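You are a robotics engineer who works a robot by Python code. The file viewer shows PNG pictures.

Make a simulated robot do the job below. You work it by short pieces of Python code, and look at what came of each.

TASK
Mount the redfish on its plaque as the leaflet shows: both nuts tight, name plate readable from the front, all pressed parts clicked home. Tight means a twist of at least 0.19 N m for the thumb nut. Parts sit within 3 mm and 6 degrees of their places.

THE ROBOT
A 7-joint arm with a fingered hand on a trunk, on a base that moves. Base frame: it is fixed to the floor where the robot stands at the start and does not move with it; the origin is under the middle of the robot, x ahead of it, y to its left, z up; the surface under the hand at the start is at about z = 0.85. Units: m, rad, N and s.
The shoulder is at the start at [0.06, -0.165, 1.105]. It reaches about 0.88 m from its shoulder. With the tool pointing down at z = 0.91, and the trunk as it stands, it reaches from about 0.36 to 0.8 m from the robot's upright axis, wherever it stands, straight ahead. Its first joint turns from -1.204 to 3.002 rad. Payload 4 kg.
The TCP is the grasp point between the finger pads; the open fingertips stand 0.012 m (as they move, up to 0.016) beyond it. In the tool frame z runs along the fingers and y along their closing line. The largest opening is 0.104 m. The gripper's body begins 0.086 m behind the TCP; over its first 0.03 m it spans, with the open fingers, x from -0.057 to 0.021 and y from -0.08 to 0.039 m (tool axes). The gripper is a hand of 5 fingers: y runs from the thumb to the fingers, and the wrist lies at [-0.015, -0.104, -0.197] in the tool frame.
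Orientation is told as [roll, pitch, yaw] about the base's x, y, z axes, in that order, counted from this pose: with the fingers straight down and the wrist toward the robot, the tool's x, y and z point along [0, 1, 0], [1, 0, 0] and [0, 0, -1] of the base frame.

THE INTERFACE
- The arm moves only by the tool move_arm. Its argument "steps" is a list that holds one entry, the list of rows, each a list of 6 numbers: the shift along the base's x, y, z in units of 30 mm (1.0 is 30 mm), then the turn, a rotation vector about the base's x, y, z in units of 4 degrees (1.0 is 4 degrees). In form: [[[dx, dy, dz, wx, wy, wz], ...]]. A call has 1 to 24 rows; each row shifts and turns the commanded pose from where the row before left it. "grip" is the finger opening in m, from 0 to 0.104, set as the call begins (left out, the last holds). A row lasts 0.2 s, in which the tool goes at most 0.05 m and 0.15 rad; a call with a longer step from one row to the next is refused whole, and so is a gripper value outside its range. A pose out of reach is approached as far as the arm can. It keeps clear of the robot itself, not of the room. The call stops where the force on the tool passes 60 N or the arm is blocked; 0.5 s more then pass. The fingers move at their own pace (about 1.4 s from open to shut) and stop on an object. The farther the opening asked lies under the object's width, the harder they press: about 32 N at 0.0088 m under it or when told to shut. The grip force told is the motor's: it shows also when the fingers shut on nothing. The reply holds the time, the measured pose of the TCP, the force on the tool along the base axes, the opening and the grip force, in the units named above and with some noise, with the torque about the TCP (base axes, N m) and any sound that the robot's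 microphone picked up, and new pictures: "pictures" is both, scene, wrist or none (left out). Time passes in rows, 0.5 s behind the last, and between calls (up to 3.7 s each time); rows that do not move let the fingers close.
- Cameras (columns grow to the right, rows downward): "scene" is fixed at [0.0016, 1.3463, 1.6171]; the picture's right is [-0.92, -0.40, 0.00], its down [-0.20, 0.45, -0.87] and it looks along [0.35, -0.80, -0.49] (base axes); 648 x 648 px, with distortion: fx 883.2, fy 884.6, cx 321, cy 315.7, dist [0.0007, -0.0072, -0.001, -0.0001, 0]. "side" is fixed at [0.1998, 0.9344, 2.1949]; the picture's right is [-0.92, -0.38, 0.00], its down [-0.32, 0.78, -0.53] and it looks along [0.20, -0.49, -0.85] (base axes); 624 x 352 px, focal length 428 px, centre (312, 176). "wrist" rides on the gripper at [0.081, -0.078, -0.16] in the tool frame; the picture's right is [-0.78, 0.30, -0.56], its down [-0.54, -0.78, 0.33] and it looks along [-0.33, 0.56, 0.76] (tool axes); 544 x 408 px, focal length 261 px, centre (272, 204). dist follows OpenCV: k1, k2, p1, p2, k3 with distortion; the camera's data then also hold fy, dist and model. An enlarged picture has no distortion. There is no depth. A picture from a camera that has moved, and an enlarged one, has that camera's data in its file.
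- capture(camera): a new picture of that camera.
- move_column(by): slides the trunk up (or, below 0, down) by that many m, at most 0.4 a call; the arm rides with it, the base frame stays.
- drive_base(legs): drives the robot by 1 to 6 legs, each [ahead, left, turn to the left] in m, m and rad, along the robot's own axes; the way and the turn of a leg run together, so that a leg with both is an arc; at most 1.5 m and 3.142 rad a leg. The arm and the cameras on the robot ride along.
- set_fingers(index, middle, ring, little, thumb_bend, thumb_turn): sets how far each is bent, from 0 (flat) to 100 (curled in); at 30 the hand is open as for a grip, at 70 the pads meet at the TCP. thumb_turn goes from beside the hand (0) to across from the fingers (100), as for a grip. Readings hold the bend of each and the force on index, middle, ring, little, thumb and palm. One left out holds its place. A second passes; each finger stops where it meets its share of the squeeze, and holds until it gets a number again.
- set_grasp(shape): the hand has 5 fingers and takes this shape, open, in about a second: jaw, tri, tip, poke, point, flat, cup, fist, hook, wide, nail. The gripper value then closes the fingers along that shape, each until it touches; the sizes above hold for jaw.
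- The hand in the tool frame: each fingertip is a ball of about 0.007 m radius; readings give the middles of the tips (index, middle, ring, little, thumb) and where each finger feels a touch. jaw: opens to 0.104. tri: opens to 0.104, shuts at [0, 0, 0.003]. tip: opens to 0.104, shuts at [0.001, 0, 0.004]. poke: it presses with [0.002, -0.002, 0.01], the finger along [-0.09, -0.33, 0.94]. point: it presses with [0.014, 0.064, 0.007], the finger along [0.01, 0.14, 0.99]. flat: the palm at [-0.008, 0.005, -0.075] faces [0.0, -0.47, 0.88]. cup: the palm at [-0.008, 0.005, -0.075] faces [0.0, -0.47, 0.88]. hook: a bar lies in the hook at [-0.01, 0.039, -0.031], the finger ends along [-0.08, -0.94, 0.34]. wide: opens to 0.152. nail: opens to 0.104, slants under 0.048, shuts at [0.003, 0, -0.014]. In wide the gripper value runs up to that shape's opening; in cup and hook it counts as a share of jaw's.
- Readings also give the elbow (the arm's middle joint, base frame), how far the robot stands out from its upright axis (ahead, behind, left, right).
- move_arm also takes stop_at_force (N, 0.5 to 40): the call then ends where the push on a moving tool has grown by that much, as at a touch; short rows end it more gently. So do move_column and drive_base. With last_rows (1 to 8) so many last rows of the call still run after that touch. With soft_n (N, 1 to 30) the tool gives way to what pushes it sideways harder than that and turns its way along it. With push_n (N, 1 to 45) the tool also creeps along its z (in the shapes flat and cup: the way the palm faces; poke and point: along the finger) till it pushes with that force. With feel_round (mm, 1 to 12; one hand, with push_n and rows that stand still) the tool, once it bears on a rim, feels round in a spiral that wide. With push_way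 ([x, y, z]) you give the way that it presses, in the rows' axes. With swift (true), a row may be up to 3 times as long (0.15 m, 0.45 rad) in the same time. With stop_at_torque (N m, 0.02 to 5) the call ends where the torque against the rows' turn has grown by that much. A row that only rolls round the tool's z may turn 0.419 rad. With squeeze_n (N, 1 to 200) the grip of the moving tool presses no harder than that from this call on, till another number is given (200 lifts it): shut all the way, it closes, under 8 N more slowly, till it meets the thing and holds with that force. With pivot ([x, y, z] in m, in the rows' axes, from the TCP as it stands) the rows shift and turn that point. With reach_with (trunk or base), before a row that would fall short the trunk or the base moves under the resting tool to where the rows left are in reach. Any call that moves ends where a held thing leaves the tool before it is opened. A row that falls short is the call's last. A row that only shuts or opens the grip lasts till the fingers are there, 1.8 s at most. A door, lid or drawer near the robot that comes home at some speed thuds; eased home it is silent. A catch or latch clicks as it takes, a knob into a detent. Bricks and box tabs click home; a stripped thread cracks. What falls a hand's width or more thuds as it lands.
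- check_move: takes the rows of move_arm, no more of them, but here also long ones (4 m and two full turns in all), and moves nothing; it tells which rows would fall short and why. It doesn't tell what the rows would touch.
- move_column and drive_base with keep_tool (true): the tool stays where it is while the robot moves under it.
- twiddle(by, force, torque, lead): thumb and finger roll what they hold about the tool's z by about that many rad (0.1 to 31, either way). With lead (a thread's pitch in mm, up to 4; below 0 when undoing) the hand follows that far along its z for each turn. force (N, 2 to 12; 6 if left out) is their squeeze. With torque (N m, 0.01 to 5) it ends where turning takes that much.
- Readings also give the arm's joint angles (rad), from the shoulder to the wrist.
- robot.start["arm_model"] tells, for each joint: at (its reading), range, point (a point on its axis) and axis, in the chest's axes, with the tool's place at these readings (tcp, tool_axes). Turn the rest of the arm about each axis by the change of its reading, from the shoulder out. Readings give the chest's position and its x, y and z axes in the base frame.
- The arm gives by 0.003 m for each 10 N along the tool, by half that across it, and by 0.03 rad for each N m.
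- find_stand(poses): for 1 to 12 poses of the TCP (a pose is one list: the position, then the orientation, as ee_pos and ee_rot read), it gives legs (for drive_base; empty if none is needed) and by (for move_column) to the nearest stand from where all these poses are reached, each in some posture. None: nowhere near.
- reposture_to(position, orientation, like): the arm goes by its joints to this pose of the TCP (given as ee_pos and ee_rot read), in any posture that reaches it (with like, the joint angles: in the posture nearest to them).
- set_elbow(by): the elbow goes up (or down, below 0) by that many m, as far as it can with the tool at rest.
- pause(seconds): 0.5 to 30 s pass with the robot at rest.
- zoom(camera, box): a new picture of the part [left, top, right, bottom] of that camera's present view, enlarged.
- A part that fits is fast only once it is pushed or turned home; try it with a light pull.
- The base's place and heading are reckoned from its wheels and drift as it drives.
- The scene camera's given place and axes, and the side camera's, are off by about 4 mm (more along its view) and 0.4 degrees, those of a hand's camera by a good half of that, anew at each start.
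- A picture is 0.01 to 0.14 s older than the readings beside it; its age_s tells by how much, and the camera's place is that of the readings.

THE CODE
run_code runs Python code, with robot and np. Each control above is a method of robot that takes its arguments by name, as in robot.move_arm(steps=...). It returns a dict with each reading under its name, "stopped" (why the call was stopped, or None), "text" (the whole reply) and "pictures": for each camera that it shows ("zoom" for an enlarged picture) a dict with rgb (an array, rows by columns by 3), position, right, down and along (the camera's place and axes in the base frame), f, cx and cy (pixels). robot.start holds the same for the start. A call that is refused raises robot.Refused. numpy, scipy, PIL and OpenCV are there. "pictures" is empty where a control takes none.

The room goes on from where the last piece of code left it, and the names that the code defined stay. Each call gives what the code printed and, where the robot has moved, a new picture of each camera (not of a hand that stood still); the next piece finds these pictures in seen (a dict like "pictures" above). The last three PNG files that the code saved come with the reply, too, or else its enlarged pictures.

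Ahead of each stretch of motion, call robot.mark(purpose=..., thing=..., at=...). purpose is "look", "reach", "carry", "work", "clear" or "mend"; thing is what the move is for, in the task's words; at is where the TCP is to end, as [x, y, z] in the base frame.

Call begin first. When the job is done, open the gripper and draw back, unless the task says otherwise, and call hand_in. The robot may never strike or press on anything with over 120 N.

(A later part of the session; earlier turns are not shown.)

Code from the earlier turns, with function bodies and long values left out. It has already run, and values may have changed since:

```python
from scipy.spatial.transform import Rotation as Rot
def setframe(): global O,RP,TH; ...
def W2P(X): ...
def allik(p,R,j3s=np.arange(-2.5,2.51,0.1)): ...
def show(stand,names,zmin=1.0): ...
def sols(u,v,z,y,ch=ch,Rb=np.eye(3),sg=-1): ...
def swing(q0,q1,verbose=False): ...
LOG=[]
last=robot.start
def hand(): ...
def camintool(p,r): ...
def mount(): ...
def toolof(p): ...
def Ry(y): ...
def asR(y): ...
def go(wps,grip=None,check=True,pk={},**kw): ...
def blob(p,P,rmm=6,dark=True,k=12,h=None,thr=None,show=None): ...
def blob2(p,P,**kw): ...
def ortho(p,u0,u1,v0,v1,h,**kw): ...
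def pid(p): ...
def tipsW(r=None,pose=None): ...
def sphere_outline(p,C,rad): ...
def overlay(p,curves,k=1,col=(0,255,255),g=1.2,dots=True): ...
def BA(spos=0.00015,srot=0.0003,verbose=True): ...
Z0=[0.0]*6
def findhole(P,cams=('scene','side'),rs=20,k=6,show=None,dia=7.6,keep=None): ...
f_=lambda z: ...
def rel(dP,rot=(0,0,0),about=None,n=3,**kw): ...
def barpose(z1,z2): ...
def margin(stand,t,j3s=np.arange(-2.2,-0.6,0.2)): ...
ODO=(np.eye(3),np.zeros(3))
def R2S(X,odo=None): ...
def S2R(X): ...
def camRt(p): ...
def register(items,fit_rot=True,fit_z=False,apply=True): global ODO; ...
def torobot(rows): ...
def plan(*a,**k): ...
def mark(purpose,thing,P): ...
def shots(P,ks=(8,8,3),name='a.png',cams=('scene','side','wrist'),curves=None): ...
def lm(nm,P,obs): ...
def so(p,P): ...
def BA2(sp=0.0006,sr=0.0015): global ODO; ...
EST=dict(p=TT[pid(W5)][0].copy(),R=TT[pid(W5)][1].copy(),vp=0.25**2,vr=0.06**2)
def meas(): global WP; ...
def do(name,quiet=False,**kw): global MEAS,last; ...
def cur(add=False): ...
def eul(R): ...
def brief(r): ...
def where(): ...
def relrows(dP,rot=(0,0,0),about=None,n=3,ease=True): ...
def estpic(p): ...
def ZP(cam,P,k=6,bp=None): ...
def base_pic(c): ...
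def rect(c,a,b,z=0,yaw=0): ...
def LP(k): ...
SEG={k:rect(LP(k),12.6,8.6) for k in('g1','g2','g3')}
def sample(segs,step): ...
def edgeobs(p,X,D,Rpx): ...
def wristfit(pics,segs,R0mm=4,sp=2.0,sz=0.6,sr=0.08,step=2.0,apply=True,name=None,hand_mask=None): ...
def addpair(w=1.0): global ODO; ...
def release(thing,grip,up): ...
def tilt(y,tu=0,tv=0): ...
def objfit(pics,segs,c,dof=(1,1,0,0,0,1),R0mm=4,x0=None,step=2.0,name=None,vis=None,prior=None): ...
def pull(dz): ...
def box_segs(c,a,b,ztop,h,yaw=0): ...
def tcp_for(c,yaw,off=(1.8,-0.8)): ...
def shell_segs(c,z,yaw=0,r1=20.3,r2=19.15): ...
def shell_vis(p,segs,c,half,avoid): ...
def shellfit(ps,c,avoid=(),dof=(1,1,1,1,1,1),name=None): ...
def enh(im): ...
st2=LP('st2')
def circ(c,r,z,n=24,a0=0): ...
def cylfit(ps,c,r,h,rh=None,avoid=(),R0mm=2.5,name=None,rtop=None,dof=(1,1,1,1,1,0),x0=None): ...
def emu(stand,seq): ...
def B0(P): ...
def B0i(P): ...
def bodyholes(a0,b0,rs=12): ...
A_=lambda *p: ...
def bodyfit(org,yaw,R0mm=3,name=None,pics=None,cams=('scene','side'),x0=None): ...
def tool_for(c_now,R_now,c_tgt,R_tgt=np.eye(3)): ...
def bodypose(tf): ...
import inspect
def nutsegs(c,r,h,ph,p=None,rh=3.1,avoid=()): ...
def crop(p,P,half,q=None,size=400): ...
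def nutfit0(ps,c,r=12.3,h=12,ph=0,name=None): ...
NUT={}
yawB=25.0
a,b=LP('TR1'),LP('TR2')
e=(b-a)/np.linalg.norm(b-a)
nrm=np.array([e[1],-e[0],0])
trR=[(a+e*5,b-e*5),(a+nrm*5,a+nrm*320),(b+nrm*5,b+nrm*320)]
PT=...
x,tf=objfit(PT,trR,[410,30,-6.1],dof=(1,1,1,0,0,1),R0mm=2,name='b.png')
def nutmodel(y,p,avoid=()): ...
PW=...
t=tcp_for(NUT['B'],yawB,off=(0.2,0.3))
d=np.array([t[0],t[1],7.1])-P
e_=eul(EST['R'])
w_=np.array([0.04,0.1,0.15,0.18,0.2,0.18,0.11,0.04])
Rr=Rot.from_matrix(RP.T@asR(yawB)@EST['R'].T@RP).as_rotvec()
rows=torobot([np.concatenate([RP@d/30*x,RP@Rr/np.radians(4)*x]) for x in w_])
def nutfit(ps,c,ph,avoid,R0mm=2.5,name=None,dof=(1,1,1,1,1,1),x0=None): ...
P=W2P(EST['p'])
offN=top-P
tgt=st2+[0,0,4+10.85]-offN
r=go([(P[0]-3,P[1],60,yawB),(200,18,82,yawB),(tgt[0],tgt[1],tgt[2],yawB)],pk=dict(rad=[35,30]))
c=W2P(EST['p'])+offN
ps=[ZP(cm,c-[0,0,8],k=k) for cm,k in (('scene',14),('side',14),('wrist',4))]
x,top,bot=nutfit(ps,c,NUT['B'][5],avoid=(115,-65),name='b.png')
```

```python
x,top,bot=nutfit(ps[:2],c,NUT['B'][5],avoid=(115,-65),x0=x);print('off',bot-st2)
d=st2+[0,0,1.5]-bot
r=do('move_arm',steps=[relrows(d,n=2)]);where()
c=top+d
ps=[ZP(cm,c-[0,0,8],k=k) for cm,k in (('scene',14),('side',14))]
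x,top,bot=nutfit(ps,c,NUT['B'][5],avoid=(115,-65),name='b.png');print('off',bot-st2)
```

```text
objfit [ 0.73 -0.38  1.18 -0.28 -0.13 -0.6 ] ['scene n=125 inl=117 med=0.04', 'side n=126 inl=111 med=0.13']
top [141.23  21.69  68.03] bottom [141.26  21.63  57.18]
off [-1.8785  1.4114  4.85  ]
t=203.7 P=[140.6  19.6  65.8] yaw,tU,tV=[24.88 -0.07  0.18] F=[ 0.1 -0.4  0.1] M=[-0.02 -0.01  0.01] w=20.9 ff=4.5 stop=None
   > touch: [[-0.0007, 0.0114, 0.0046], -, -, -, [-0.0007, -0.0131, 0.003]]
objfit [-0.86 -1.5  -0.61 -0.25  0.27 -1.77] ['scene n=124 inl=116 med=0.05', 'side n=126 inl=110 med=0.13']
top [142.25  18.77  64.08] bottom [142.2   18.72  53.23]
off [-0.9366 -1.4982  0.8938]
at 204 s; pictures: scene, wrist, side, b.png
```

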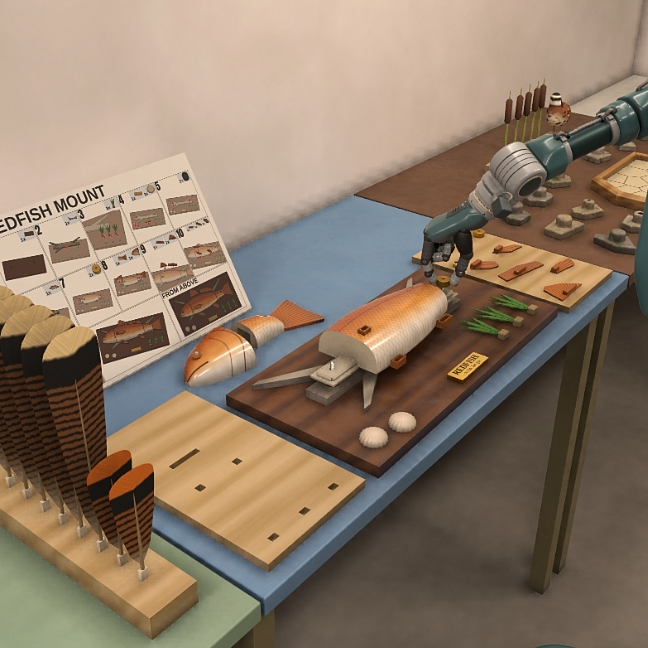

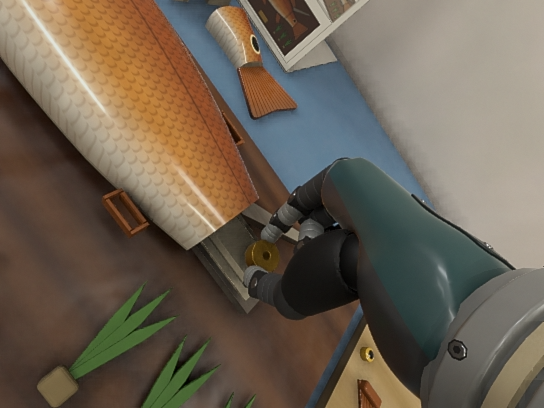

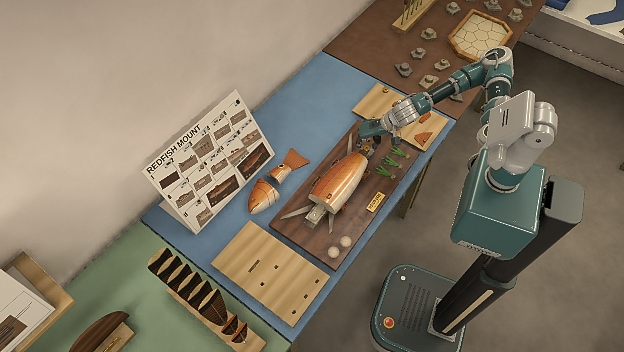

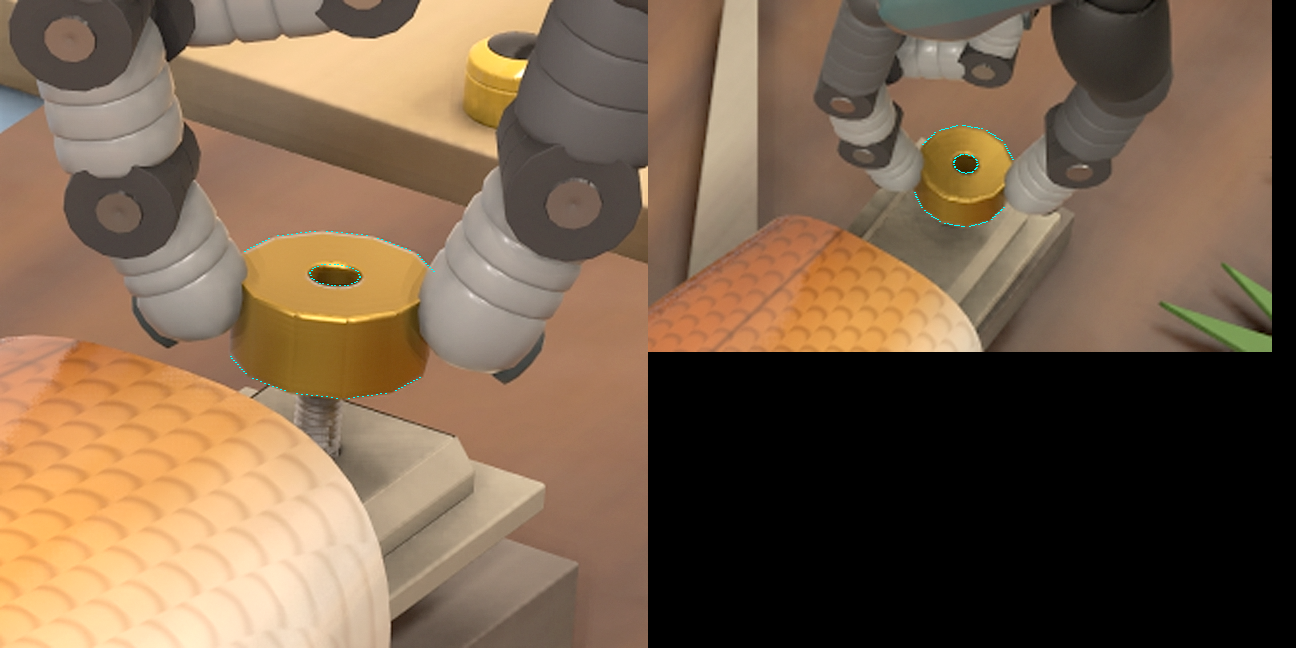

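```python
print([np.round(W2P(R2S(np.array(l[2]['ee_pos']))),1) for l in LOG[-2:]],[l[2]['joint angles'] for l in LOG[-2:]])
d=np.array([0.9,1.3,-0.6])
r=do('move_arm',steps=[relrows(d,n=1)+relrows([0,0,-1.0],n=1)],stop_at_force=2.0);where()
c=top+d+[0,0,-1]
ps=[ZP(cm,c-[0,0,8],k=k) for cm,k in (('scene',14),('side',14))]
x,top,bot=nutfit(ps,c,NUT['B'][5],avoid=(115,-65),name='b.png');print('off',bot-st2)
```

```text
[array([138.8,  21.8,  68.8]), array([140.7,  19. ,  66.6])] [[1.072, 1.442, -1.48, 2.238, 0.756, -0.813, 0.885], [1.061, 1.447, -1.485, 2.238, 0.742, -0.803, 0.89]]
t=205.2 P=[141.9  20.3  64.1] yaw,tU,tV=[24.89 -0.07  0.18] F=[-1.  -0.7  0.4] M=[0.03 0.03 0.  ] w=20.8 ff=4.1 stop=None
   > touch: [[-0.001, 0.0117, 0.0033], -, -, -, [-0.0023, -0.0118, 0.0029]]
objfit [ 1.52  0.11 -0.3  -1.85  4.45 -0.05] ['scene n=124 inl=112 med=0.04', 'side n=126 inl=119 med=0.11']
top [144.67  20.18  62.18] bottom [143.83  19.83  51.36]
off [ 0.6895 -0.3926 -0.9699]
at 205 s; pictures: scene, wrist, side, b.png
```

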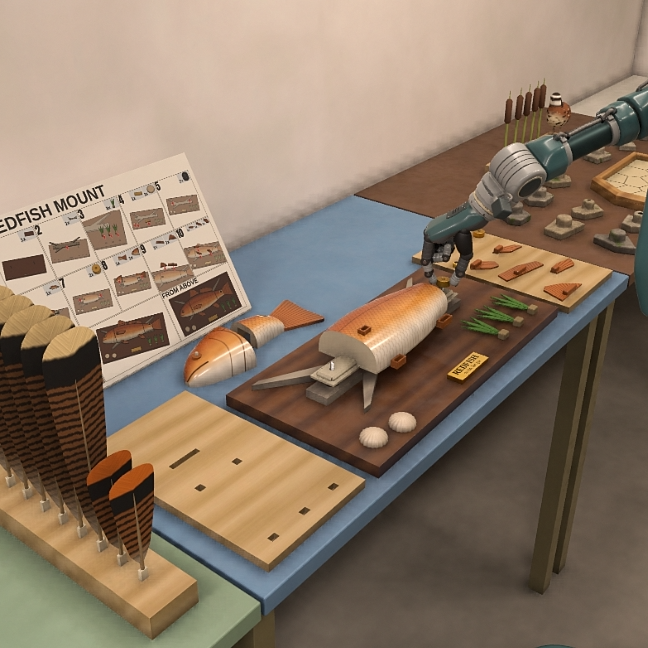

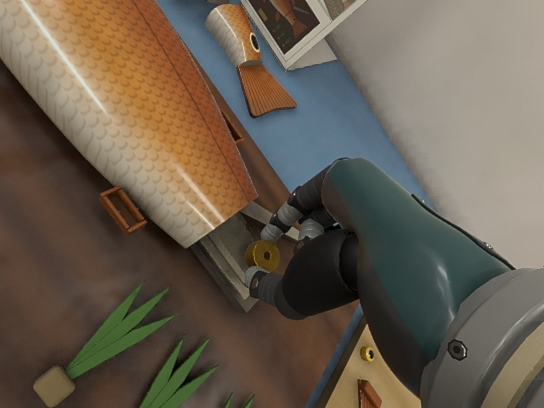

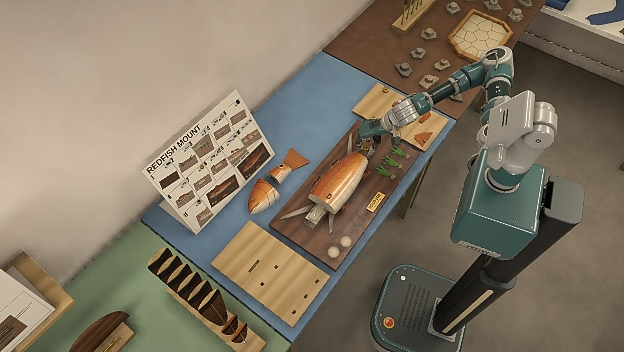

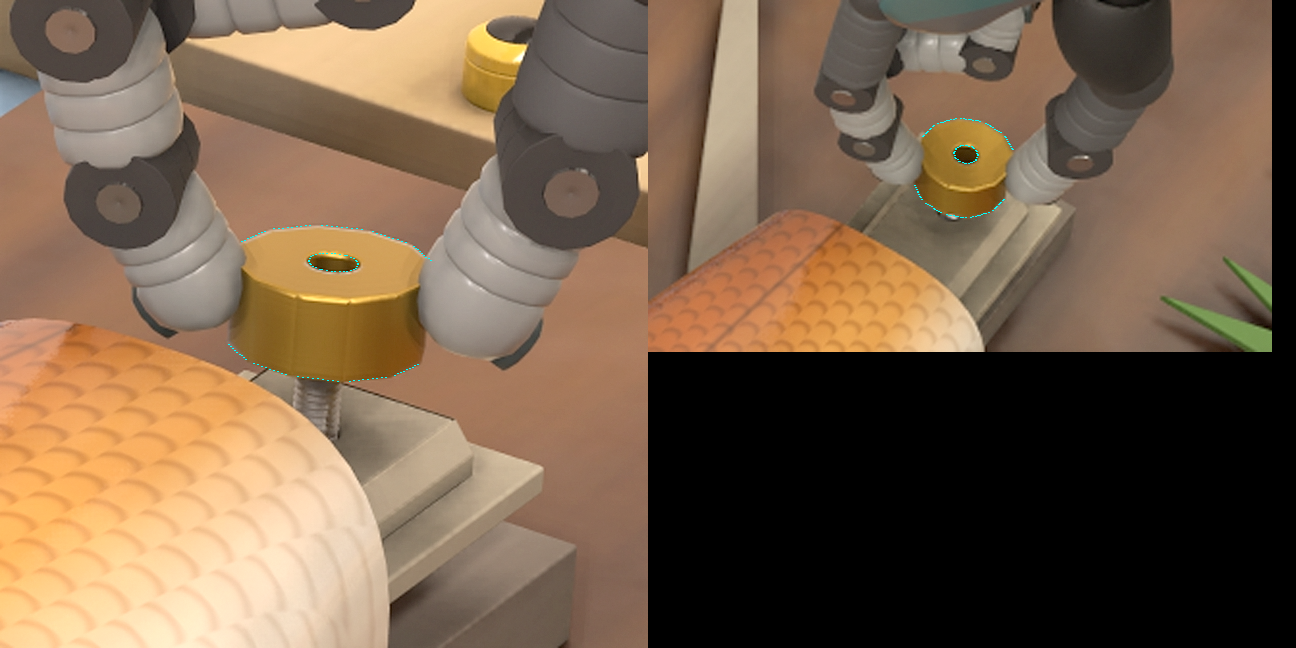

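```python
d=np.array([-1.3,0.0,-0.7])
r=do('move_arm',steps=[relrows(d,n=1)+[Z0,Z0]],stop_at_force=2.5);where()
c=top+d
ps=[ZP(cm,c-[0,0,8],k=k) for cm,k in (('scene',14),('side',14))]
x,top,bot=nutfit(ps,c,NUT['B'][5],avoid=(115,-65),name='b.png');print('off',bot-st2,top-st2)
```

```text
t=206.0 P=[141.1  19.9  63.6] yaw,tU,tV=[24.9  -0.08  0.18] F=[-0.4  0.6  0.8] M=[0.   0.03 0.02] w=20.7 ff=3.7 stop=None
   > mean force: [0.44, 0.67, -0.37]
   > touch: [[-0.0008, 0.0124, 0.004], -, -, -, [-0.0017, -0.0113, 0.0025]]
objfit [ 1.18 -0.09  0.41 -1.68  4.08 -0.38] ['scene n=124 inl=110 med=0.04', 'side n=126 inl=116 med=0.10']
top [144.55  20.09  61.89] bottom [143.78  19.77  51.07]
off [ 0.6416 -0.4473 -1.2623] [ 1.4142 -0.1325  9.5556]
at 206 s; pictures: scene, wrist, side, b.png
```

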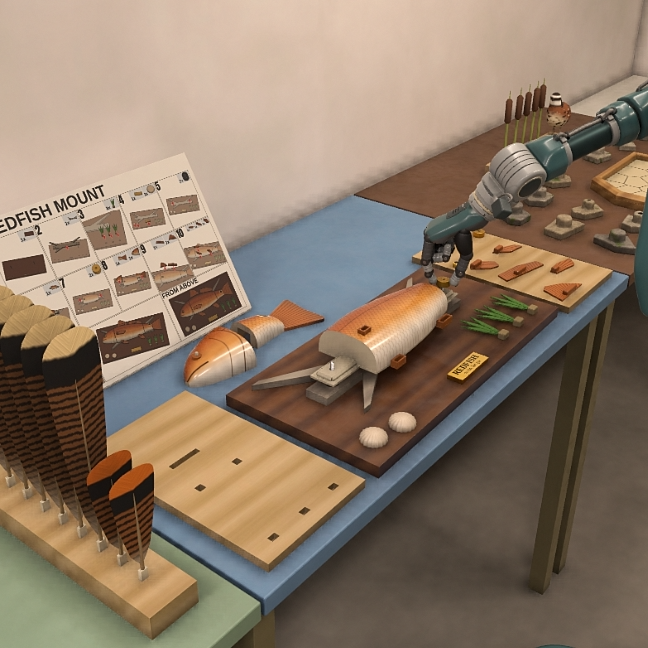

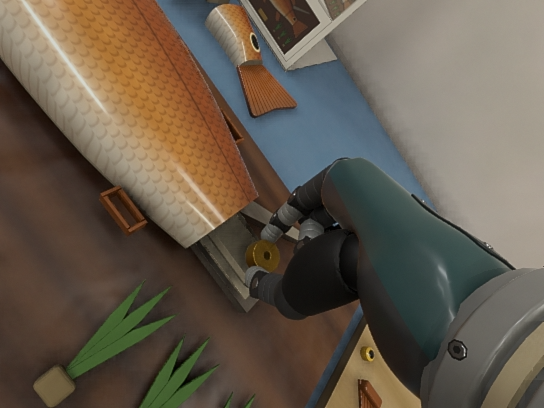

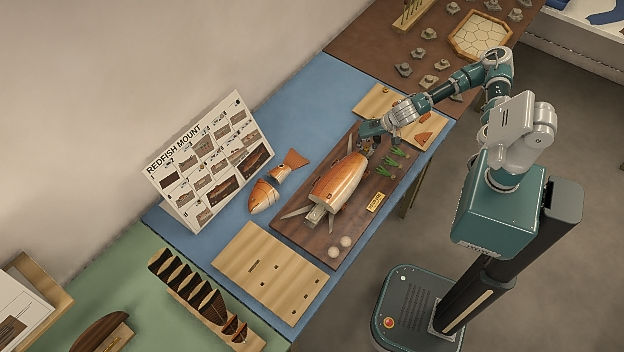

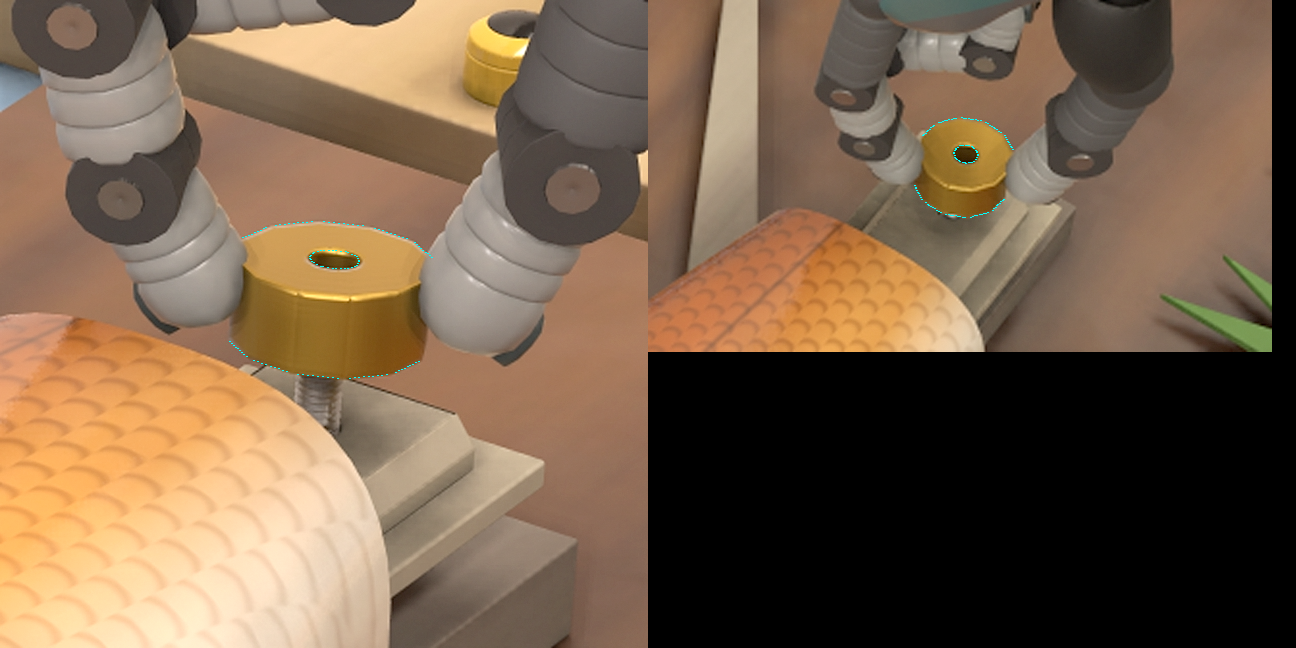

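```python
AM=robot.start['arm_model'];print(type(AM), AM if not isinstance(AM,dict) else {k:(v if k!='joints' else v) for k,v in AM.items()})
for l in LOG[-8:]:
    print(l[0],np.round(np.sum(l[1]['steps'][0],0)[:3]@ODO[0].T@RP*30,2) if 'steps' in l[1] else '',l[2]['joint angles'],np.round(W2P(R2S(np.array(l[2]['ee_pos']))),1),l[2]['chest position'],l[2]['t'])
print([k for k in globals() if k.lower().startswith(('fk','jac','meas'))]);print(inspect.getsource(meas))
```

```text
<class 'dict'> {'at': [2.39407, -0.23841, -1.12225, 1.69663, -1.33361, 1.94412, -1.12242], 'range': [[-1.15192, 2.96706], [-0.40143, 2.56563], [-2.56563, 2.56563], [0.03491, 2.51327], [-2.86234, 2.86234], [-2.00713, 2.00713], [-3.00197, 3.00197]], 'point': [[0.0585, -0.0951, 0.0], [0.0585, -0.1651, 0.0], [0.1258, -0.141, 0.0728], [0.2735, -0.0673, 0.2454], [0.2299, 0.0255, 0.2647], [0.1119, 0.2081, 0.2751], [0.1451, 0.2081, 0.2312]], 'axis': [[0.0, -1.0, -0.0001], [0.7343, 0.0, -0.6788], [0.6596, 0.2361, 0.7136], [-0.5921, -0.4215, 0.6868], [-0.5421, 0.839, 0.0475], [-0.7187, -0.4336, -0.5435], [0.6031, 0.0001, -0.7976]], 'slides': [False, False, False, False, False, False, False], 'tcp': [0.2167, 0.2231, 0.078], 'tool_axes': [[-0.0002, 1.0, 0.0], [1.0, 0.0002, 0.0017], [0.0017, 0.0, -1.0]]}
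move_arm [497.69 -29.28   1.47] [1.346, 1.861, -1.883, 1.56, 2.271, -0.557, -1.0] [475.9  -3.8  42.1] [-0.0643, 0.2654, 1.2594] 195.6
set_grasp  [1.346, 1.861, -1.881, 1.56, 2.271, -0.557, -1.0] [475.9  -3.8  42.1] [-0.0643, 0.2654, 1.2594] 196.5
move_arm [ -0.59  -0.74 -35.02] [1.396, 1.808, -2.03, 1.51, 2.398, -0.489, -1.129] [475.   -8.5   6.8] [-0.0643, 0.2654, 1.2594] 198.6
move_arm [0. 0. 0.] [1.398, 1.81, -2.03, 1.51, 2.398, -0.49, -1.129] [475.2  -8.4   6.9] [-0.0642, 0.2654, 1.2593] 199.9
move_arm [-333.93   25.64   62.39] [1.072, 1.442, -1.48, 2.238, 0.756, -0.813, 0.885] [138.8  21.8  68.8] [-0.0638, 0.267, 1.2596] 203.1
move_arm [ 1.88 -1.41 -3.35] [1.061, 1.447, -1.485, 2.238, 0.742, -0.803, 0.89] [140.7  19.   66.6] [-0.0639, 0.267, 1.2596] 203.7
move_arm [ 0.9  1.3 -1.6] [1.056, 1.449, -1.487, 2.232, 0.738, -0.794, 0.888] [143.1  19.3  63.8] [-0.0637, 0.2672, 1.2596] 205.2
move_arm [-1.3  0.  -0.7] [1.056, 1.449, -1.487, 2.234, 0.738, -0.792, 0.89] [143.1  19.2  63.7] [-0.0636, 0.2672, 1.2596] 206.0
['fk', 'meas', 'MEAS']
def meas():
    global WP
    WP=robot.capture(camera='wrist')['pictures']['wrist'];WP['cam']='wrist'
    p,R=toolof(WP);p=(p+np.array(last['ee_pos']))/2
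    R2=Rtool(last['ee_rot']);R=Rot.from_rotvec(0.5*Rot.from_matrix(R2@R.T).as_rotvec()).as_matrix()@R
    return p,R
at 206 s; pictures: none, as the robot has not moved
```

```python
d=np.array([-1.2,0.1,-0.6])
r=do('move_arm',steps=[relrows(d,n=1)+[Z0,Z0]],stop_at_force=2.5);where()
c=top+d
ps=[ZP(cm,c-[0,0,8],k=k) for cm,k in (('scene',14),('side',14))]
x,top,bot=nutfit(ps,c,NUT['B'][5],avoid=(115,-65),name='b.png');print('off',bot-st2,top-st2,last['joint angles'])
```

```text
t=206.9 P=[140.2  19.7  63. ] yaw,tU,tV=[24.88 -0.09  0.18] F=[ 0.  -0.1  0.4] M=[ 0.   -0.01 -0.01] w=20.7 ff=3.9 stop=None
   > mean force: [-0.04, -0.03, -0.66]
   > touch: [[-0.001, 0.0123, 0.0036], -, -, -, [-0.0029, -0.0117, 0.0032]]
objfit [-0.44 -0.53 -0.02 -0.44  0.21  0.09] ['scene n=124 inl=107 med=0.04', 'side n=126 inl=110 med=0.13']
top [142.91  19.66  61.27] bottom [142.87  19.58  50.42]
off [-0.263  -0.6421 -1.9095] [-0.2239 -0.5581  8.9401] [1.054, 1.443, -1.487, 2.232, 0.735, -0.798, 0.894]
at 207 s; pictures: scene, wrist, side, b.png
```

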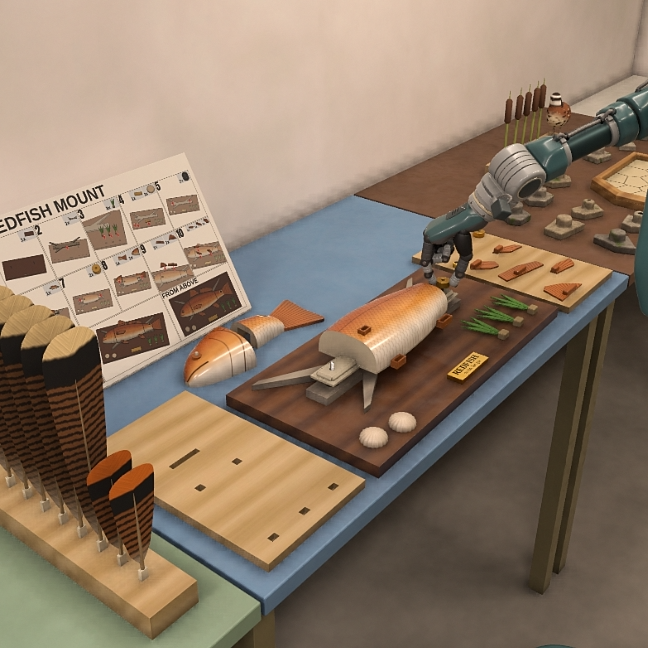

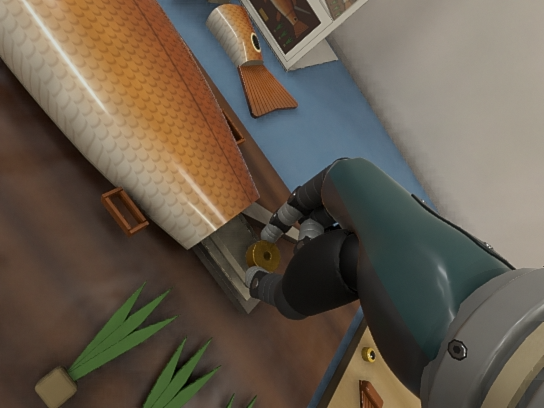

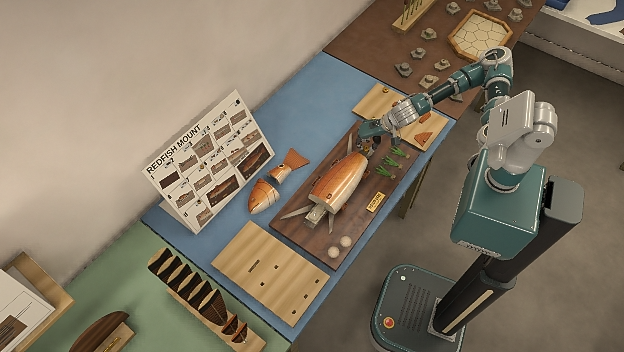

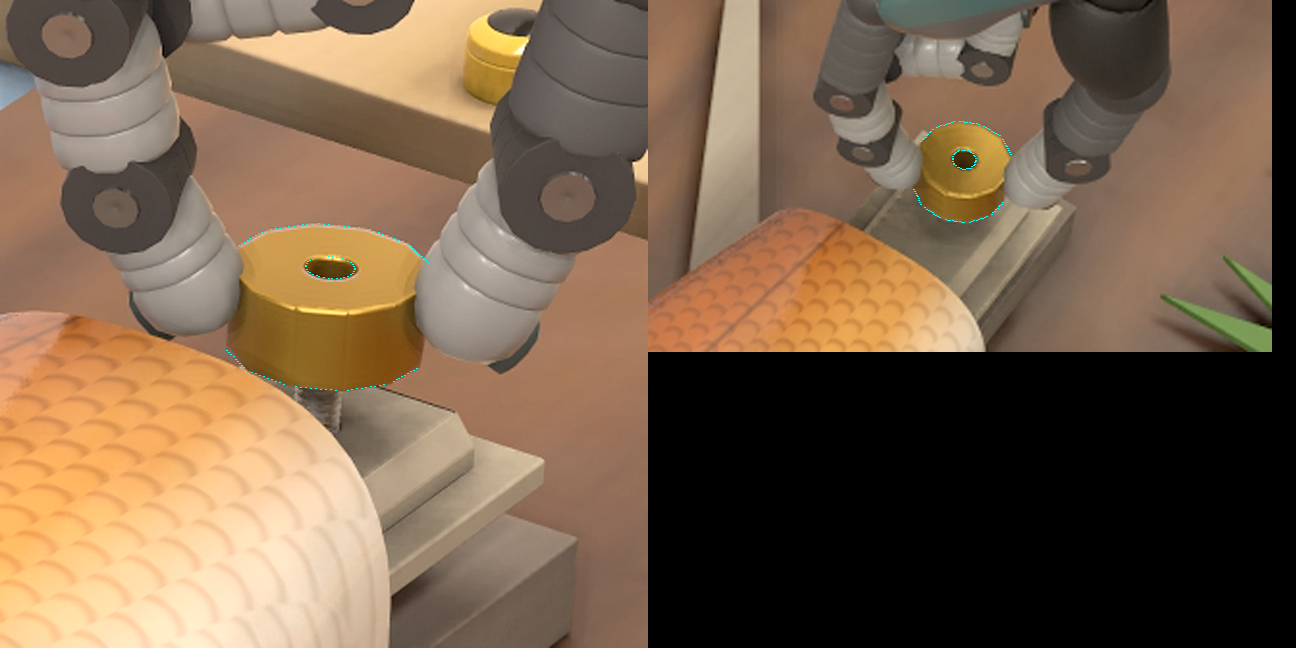

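```python
d=np.array([0.1,0.3,-4.0])
r=do('move_arm',steps=[relrows(d,n=4,ease=False)],stop_at_force=1.8);where()
c=top+[0,0.3,W2P(EST['p'])[2]-63.0]
ps=[ZP(cm,c-[0,0,8],k=k) for cm,k in (('scene',14),('side',14))]
x,top,bot=nutfit(ps,c,NUT['B'][5],avoid=(115,-65),name='b.png');print('off',bot-st2,top-st2,last['joint angles']);hand()
```

```text
t=208.1 P=[140.5  19.9  59.1] yaw,tU,tV=[24.88 -0.09  0.18] F=[ 0.1  0.3 -1. ] M=[ 0.01 -0.03  0.03] w=17.7 ff=4.6 stop=None
   > touch: [[-0.0019, 0.0124, 0.0049], -, -, -, [-0.0007, -0.0134, 0.0026]]
objfit [-0.06  0.31 -0.36 -1.02 -0.76 -5.24] ['scene n=109 inl=98 med=0.07', 'side n=126 inl=114 med=0.10']
top [142.86  20.27  56.98] bottom [142.99  20.07  46.13]
off [-0.1443 -0.147  -6.2046] [-0.2794  0.053   4.6428] [1.047, 1.44, -1.491, 2.227, 0.721, -0.791, 0.901]
bend [61.0, 98.0, 100.0, 100.0, 63.0, 100.0] forces [3.2, 0.1, 0.0, 0.0, 3.1, 0.0] 
tips [[0.5, 17.3, 4.9], [-7.5, -2.8, -54.5], [-25.6, -6.9, -62.2], [-36.9, -6.9, -68.2], [0.5, -18.0, 3.1]] 
q [1.047, 1.44, -1.491, 2.227, 0.721, -0.791, 0.901] elbow [0.0447, -0.2317, 1.2313] chest [-0.0637, 0.2671, 1.2596]
at 208 s; pictures: scene, wrist, side, b.png
```

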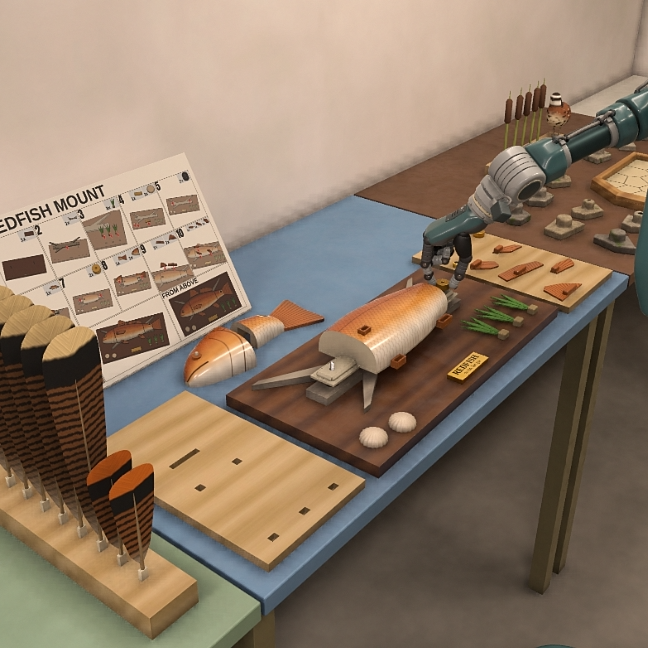

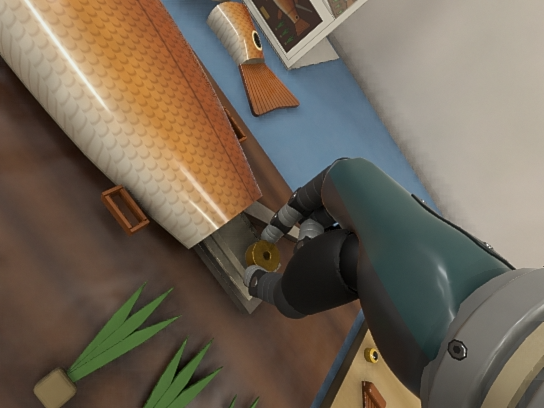

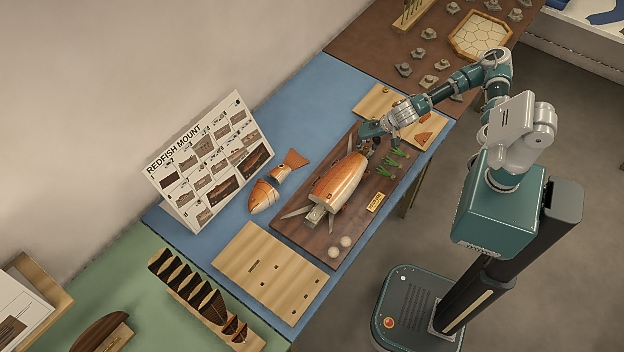

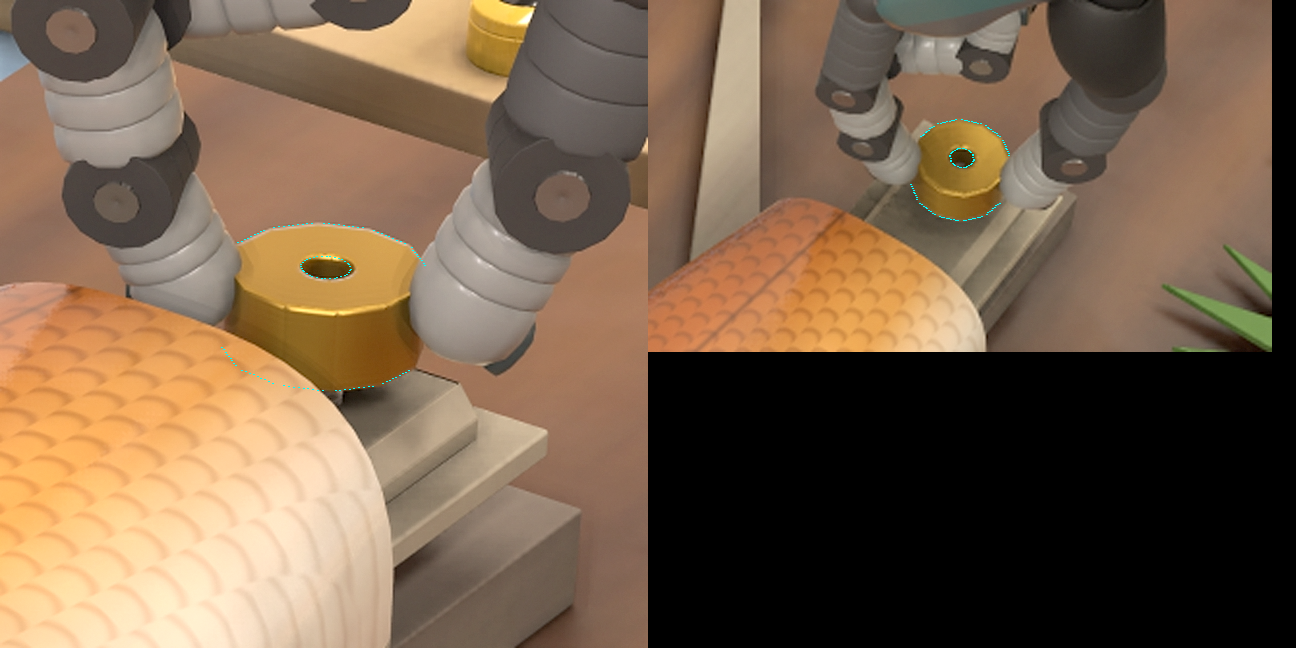

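```python
z0=W2P(EST['p'])[2]
d=np.array([0.0,0.0,-7.0])
r=do('move_arm',steps=[relrows(d,n=7,ease=False)],stop_at_force=1.8);where()
c=top+[0,0,W2P(EST['p'])[2]-z0]
ps=[ZP(cm,c-[0,0,8],k=k) for cm,k in (('scene',14),('side',14))]
x,top,bot=nutfit(ps,c,NUT['B'][5]-5,avoid=(115,-65),name='b.png');print('off',bot-st2,top-st2,last['joint angles']);hand();print(r['text'])
```

```text
t=209.5 P=[140.7  19.2  55.8] yaw,tU,tV=[24.85 -0.06  0.19] F=[-0.9 -0.6 -1.3] M=[ 0.01  0.   -0.03] w=18.5 ff=4.1 stop=stopped in row 5: the force on the tool changed by as much as was asked; the commanded pose now lies on the row's line, as far along as the tool got
   > touch: [[-0.0007, 0.0119, 0.0037], -, -, -, [-0.0023, -0.013, 0.0035]]
   > stopped in row 5: the force on the tool changed by as much as was asked; the commanded pose now lies on the row's line, as far along as the tool got
objfit [-0.09 -0.44  0.34  0.55  0.06  1.69] ['scene n=109 inl=96 med=0.05', 'side n=126 inl=111 med=0.12']
top [142.77  19.83  54.07] bottom [142.75  19.94  43.22]
off [-0.3821 -0.2847 -9.1097] [-0.3701 -0.3882  1.7398] [1.038, 1.435, -1.492, 2.222, 0.71, -0.785, 0.908]
bend [62.0, 98.0, 100.0, 100.0, 63.0, 100.0] forces [3.6, 0.0, 0.0, 0.0, 4.1, 0.1] 
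tips [[-0.7, 17.3, 3.8], [-7.5, -2.8, -54.5], [-25.6, -6.9, -62.2], [-36.9, -6.9, -68.2], [0.5, -18.0, 3.1]] 
q [1.038, 1.435, -1.492, 2.222, 0.71, -0.785, 0.908] elbow [0.0521, -0.2287, 1.2282] chest [-0.0638, 0.2674, 1.2596]
t: 209.5
ee_pos: [0.3677, 0.0152, 0.9246]
ee_rot: [0.004, -0.001, 0.204]
ft_force: [-0.4, 1.0, -1.3]
moment: [0.0, -0.01, -0.03]
gripper_width: 0.0185
finger_force: 4.1
shape: tip
bend: [62.0, 98.0, 100.0, 100.0, 63.0, 100.0]
finger forces: [3.6, 0.0, 0.0, 0.0, 4.1, 0.1]
fingertips: [[-0.0007, 0.0173, 0.0038], [-0.0075, -0.0028, -0.0545], [-0.0256, -0.0069, -0.0622], [-0.0369, -0.0069, -0.0682], [0.0005, -0.018, 0.0031]]
touch: [[-0.0007, 0.0119, 0.0037], -, -, -, [-0.0023, -0.013, 0.0035]]
joint angles: [1.038, 1.435, -1.492, 2.222, 0.71, -0.785, 0.908]
elbow: [0.0521, -0.2287, 1.2282]
joints allow a turn about the tool's z of: [2.094, -3.665]
trunk travel left (down, up): [-0.755, 0.155]
robot x, y, heading: [-0.0651, 0.2684, -0.008]
stands out: [0.48, 0.24, 0.24, 0.572]
chest position: [-0.0638, 0.2674, 1.2596]
chest axes: [[1.0, -0.0081, -0.0014], [0.0081, 1.0, 0.0033], [0.0013, -0.0033, 1.0]]
stopped in row 5: the force on the tool changed by as much as was asked; the commanded pose now lies on the row's line, as far along as the tool got
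at 209 s; pictures: scene, wrist, side, b.png
```

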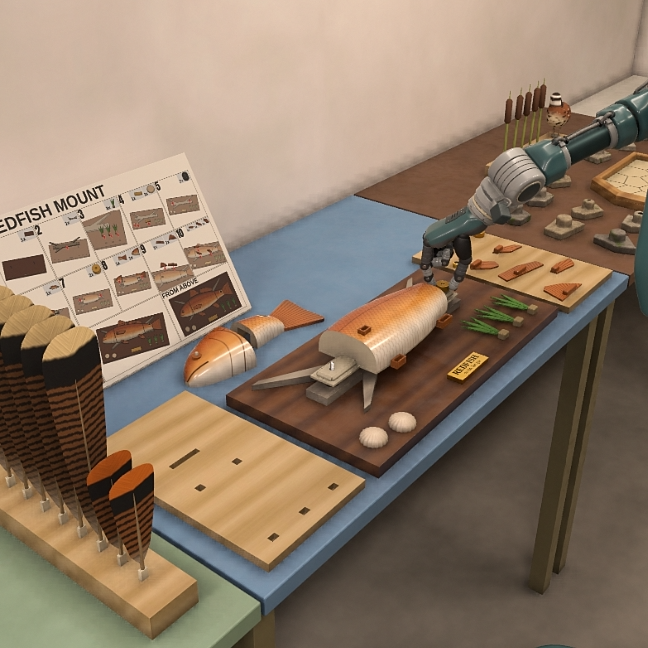

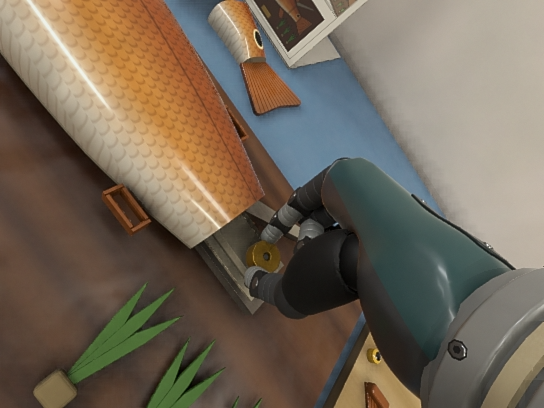

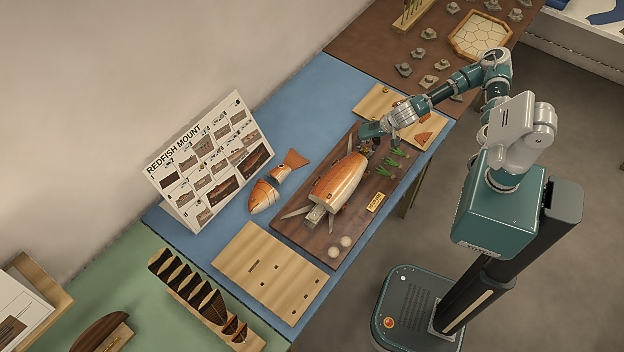

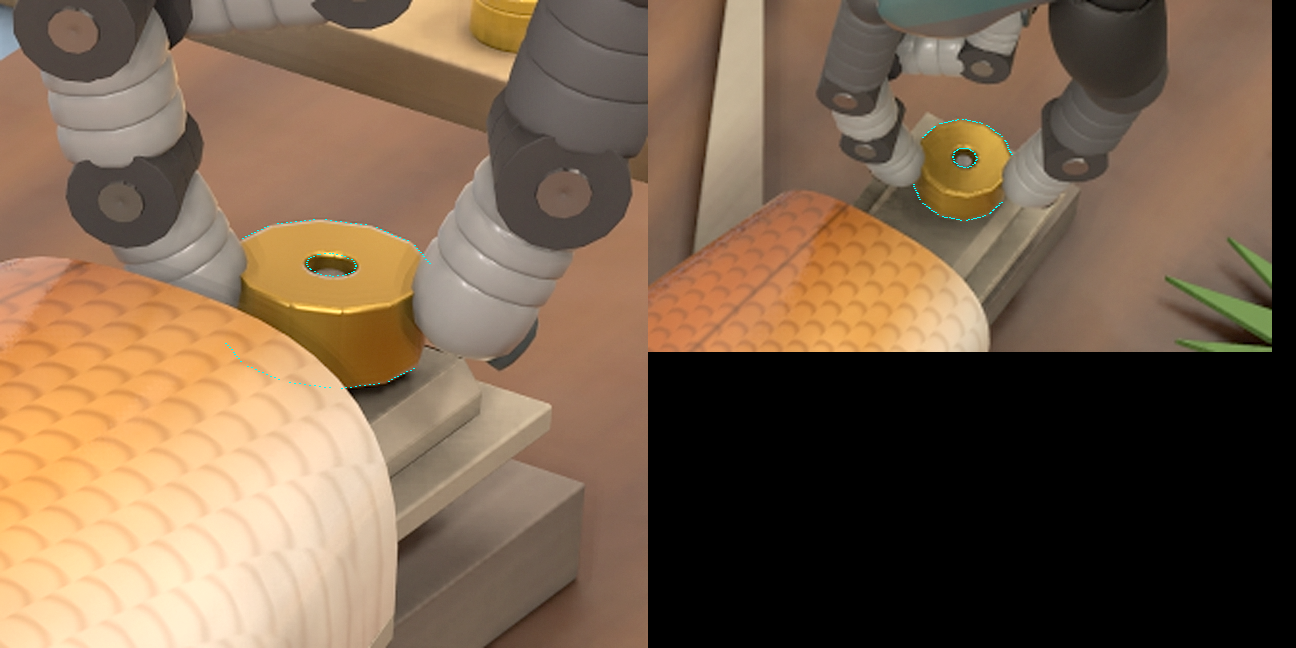

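```python
z0=W2P(EST['p'])[2]
r=do('move_arm',steps=[relrows([0.2,0.2,-3.6],n=3,ease=False)],stop_at_force=3.5);where()
c=top+[0,0,-0.5]
ps=[ZP(cm,c-[0,0,8],k=k) for cm,k in (('scene',14),('side',14))]
x,top,bot=nutfit(ps,c,NUT['B'][5]-4,avoid=(115,-65),name='b.png');print('off',bot-st2,top-st2,last['joint angles']);hand()
```

```text
t=210.8 P=[139.8  18.9  56.1] yaw,tU,tV=[24.84 -0.06  0.2 ] F=[-1.6 -0.4  1. ] M=[ 0.   -0.02 -0.03] w=18.0 ff=5.6 stop=stopped in row 3: the force on the tool changed by as much as was asked; the commanded pose now lies on the row's line, as far along as the tool got
   > touch: [[-0.0016, 0.0128, 0.004], -, -, -, [-0.0018, -0.0139, 0.003]]
   > stopped in row 3: the force on the tool changed by as much as was asked; the commanded pose now lies on the row's line, as far along as the tool got
objfit [ 0.06  0.17  0.39  0.26 -0.35  0.72] ['scene n=110 inl=100 med=0.06', 'side n=126 inl=111 med=0.14']
top [142.82  20.    53.96] bottom [142.89  20.05  43.11]
off [-0.2474 -0.168  -9.2222] [-0.3136 -0.2178  1.6275] [1.035, 1.433, -1.491, 2.222, 0.707, -0.784, 0.911]
bend [62.0, 100.0, 100.0, 100.0, 63.0, 100.0] forces [5.6, 0.1, 0.0, 0.1, 5.8, 0.0] 
tips [[0.5, 15.7, 4.3], [-7.8, -2.6, -58.4], [-25.2, -4.9, -64.6], [-36.8, -5.3, -69.9], [-0.1, -18.5, 3.2]] 
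q [1.035, 1.433, -1.491, 2.222, 0.707, -0.784, 0.911] elbow [0.0467, -0.2291, 1.2251] chest [-0.0637, 0.2679, 1.2602]
at 211 s; pictures: scene, wrist, side, b.png
```

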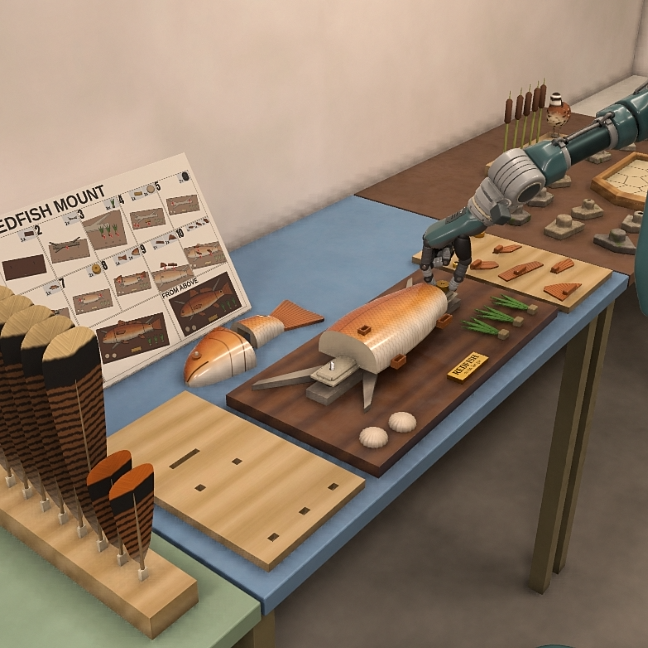

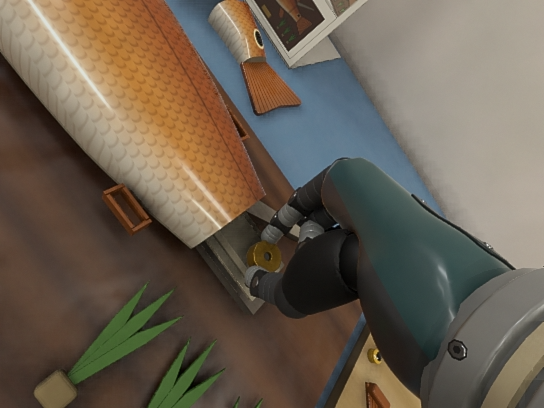

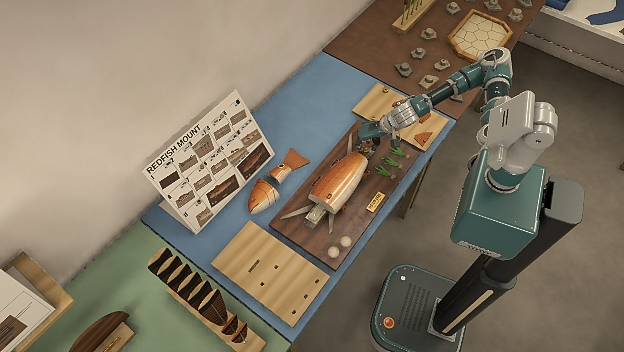

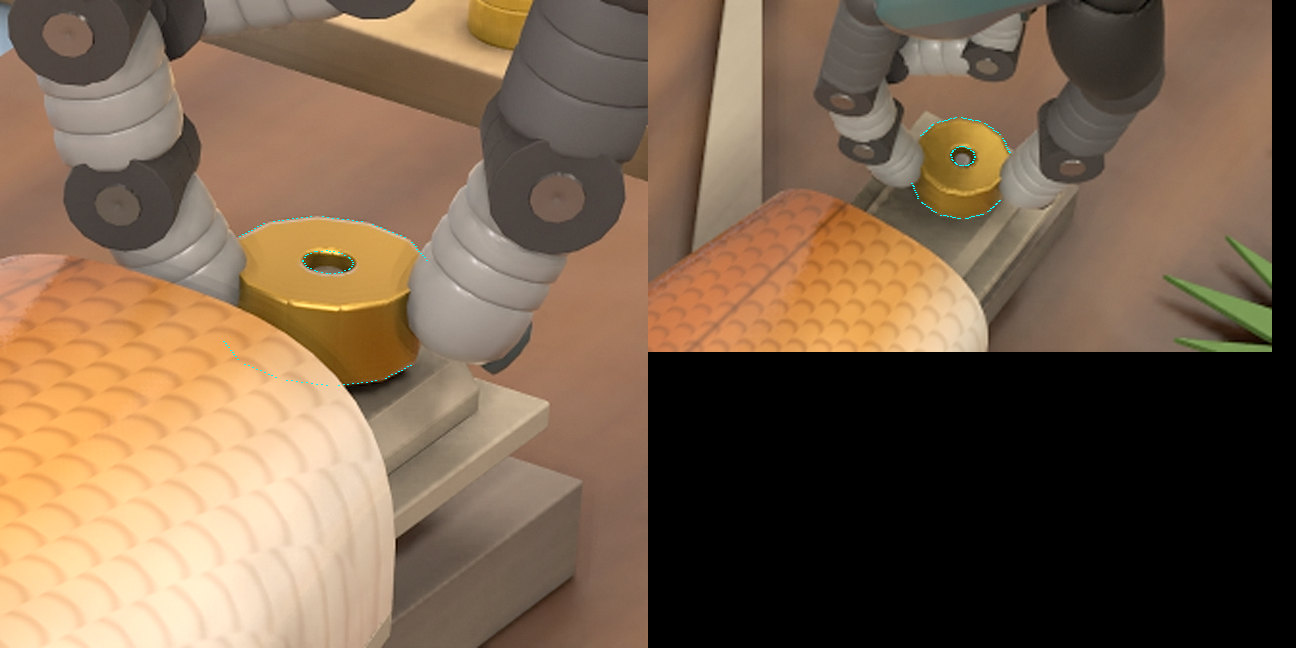

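```python
mark('work','thumb nut',W2P(EST['p'])-[0,0,4.5])
r=do('twiddle',by=6.3,force=6,torque=0.26,lead=1.0);where();print(r['text'])
c=top+[0,0,-0.7]
ps=[ZP(cm,c-[0,0,8],k=k) for cm,k in (('scene',14),('side',14))]
x,top,bot=nutfit(ps,c,NUT['B'][5]-4,avoid=(115,-65),name='b.png');print('off',bot-st2,top-st2)
```

```text
t=229.4 P=[139.9  18.9  53.4] yaw,tU,tV=[24.95 -0.08  0.2 ] F=[ 0.  -0.2  0. ] M=[-0.02  0.03  0.04] w=23.9 ff=0.0 stop=None
   > fingers rolled: 6.283
   > strokes: 9
t: 229.4
ee_pos: [0.3667, 0.0154, 0.9226]
ee_rot: [0.003, -0.001, 0.207]
ft_force: [-0.2, 0.0, 0.0]
moment: [0.03, 0.01, 0.04]
gripper_width: 0.0239
finger_force: 0.0
shape: tip
bend: [59.0, 95.0, 97.0, 98.0, 63.0, 100.0]
finger forces: [0.1, 0.1, 0.1, 0.1, 0.0, 0.1]
fingertips: [[0.0042, 0.0206, 0.0043], [-0.0077, -0.0024, -0.0492], [-0.0251, -0.0059, -0.0584], [-0.0371, -0.0059, -0.0654], [-0.0038, -0.0208, 0.0037]]
joint angles: [1.033, 1.433, -1.492, 2.22, 0.702, -0.782, 0.913]
elbow: [0.0485, -0.2289, 1.2244]
trunk travel left (down, up): [-0.755, 0.155]
robot x, y, heading: [-0.0651, 0.2684, -0.008]
stands out: [0.48, 0.24, 0.24, 0.572]
chest position: [-0.0635, 0.2675, 1.2602]
chest axes: [[1.0, -0.0081, -0.0014], [0.0081, 1.0, 0.0035], [0.0013, -0.0035, 1.0]]
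fingers rolled: 6.283
strokes: 9
objfit [ 0.15 -0.16 -0.48  0.89  0.4  -0.09] ['scene n=108 inl=92 med=0.06', 'side n=122 inl=104 med=0.13']
top [142.98  19.84  52.78] bottom [142.9   20.01  41.93]
off [ -0.2347  -0.2068 -10.4043] [-0.1586 -0.3762  0.4441]
at 229 s; pictures: scene, wrist, side, b.png
```

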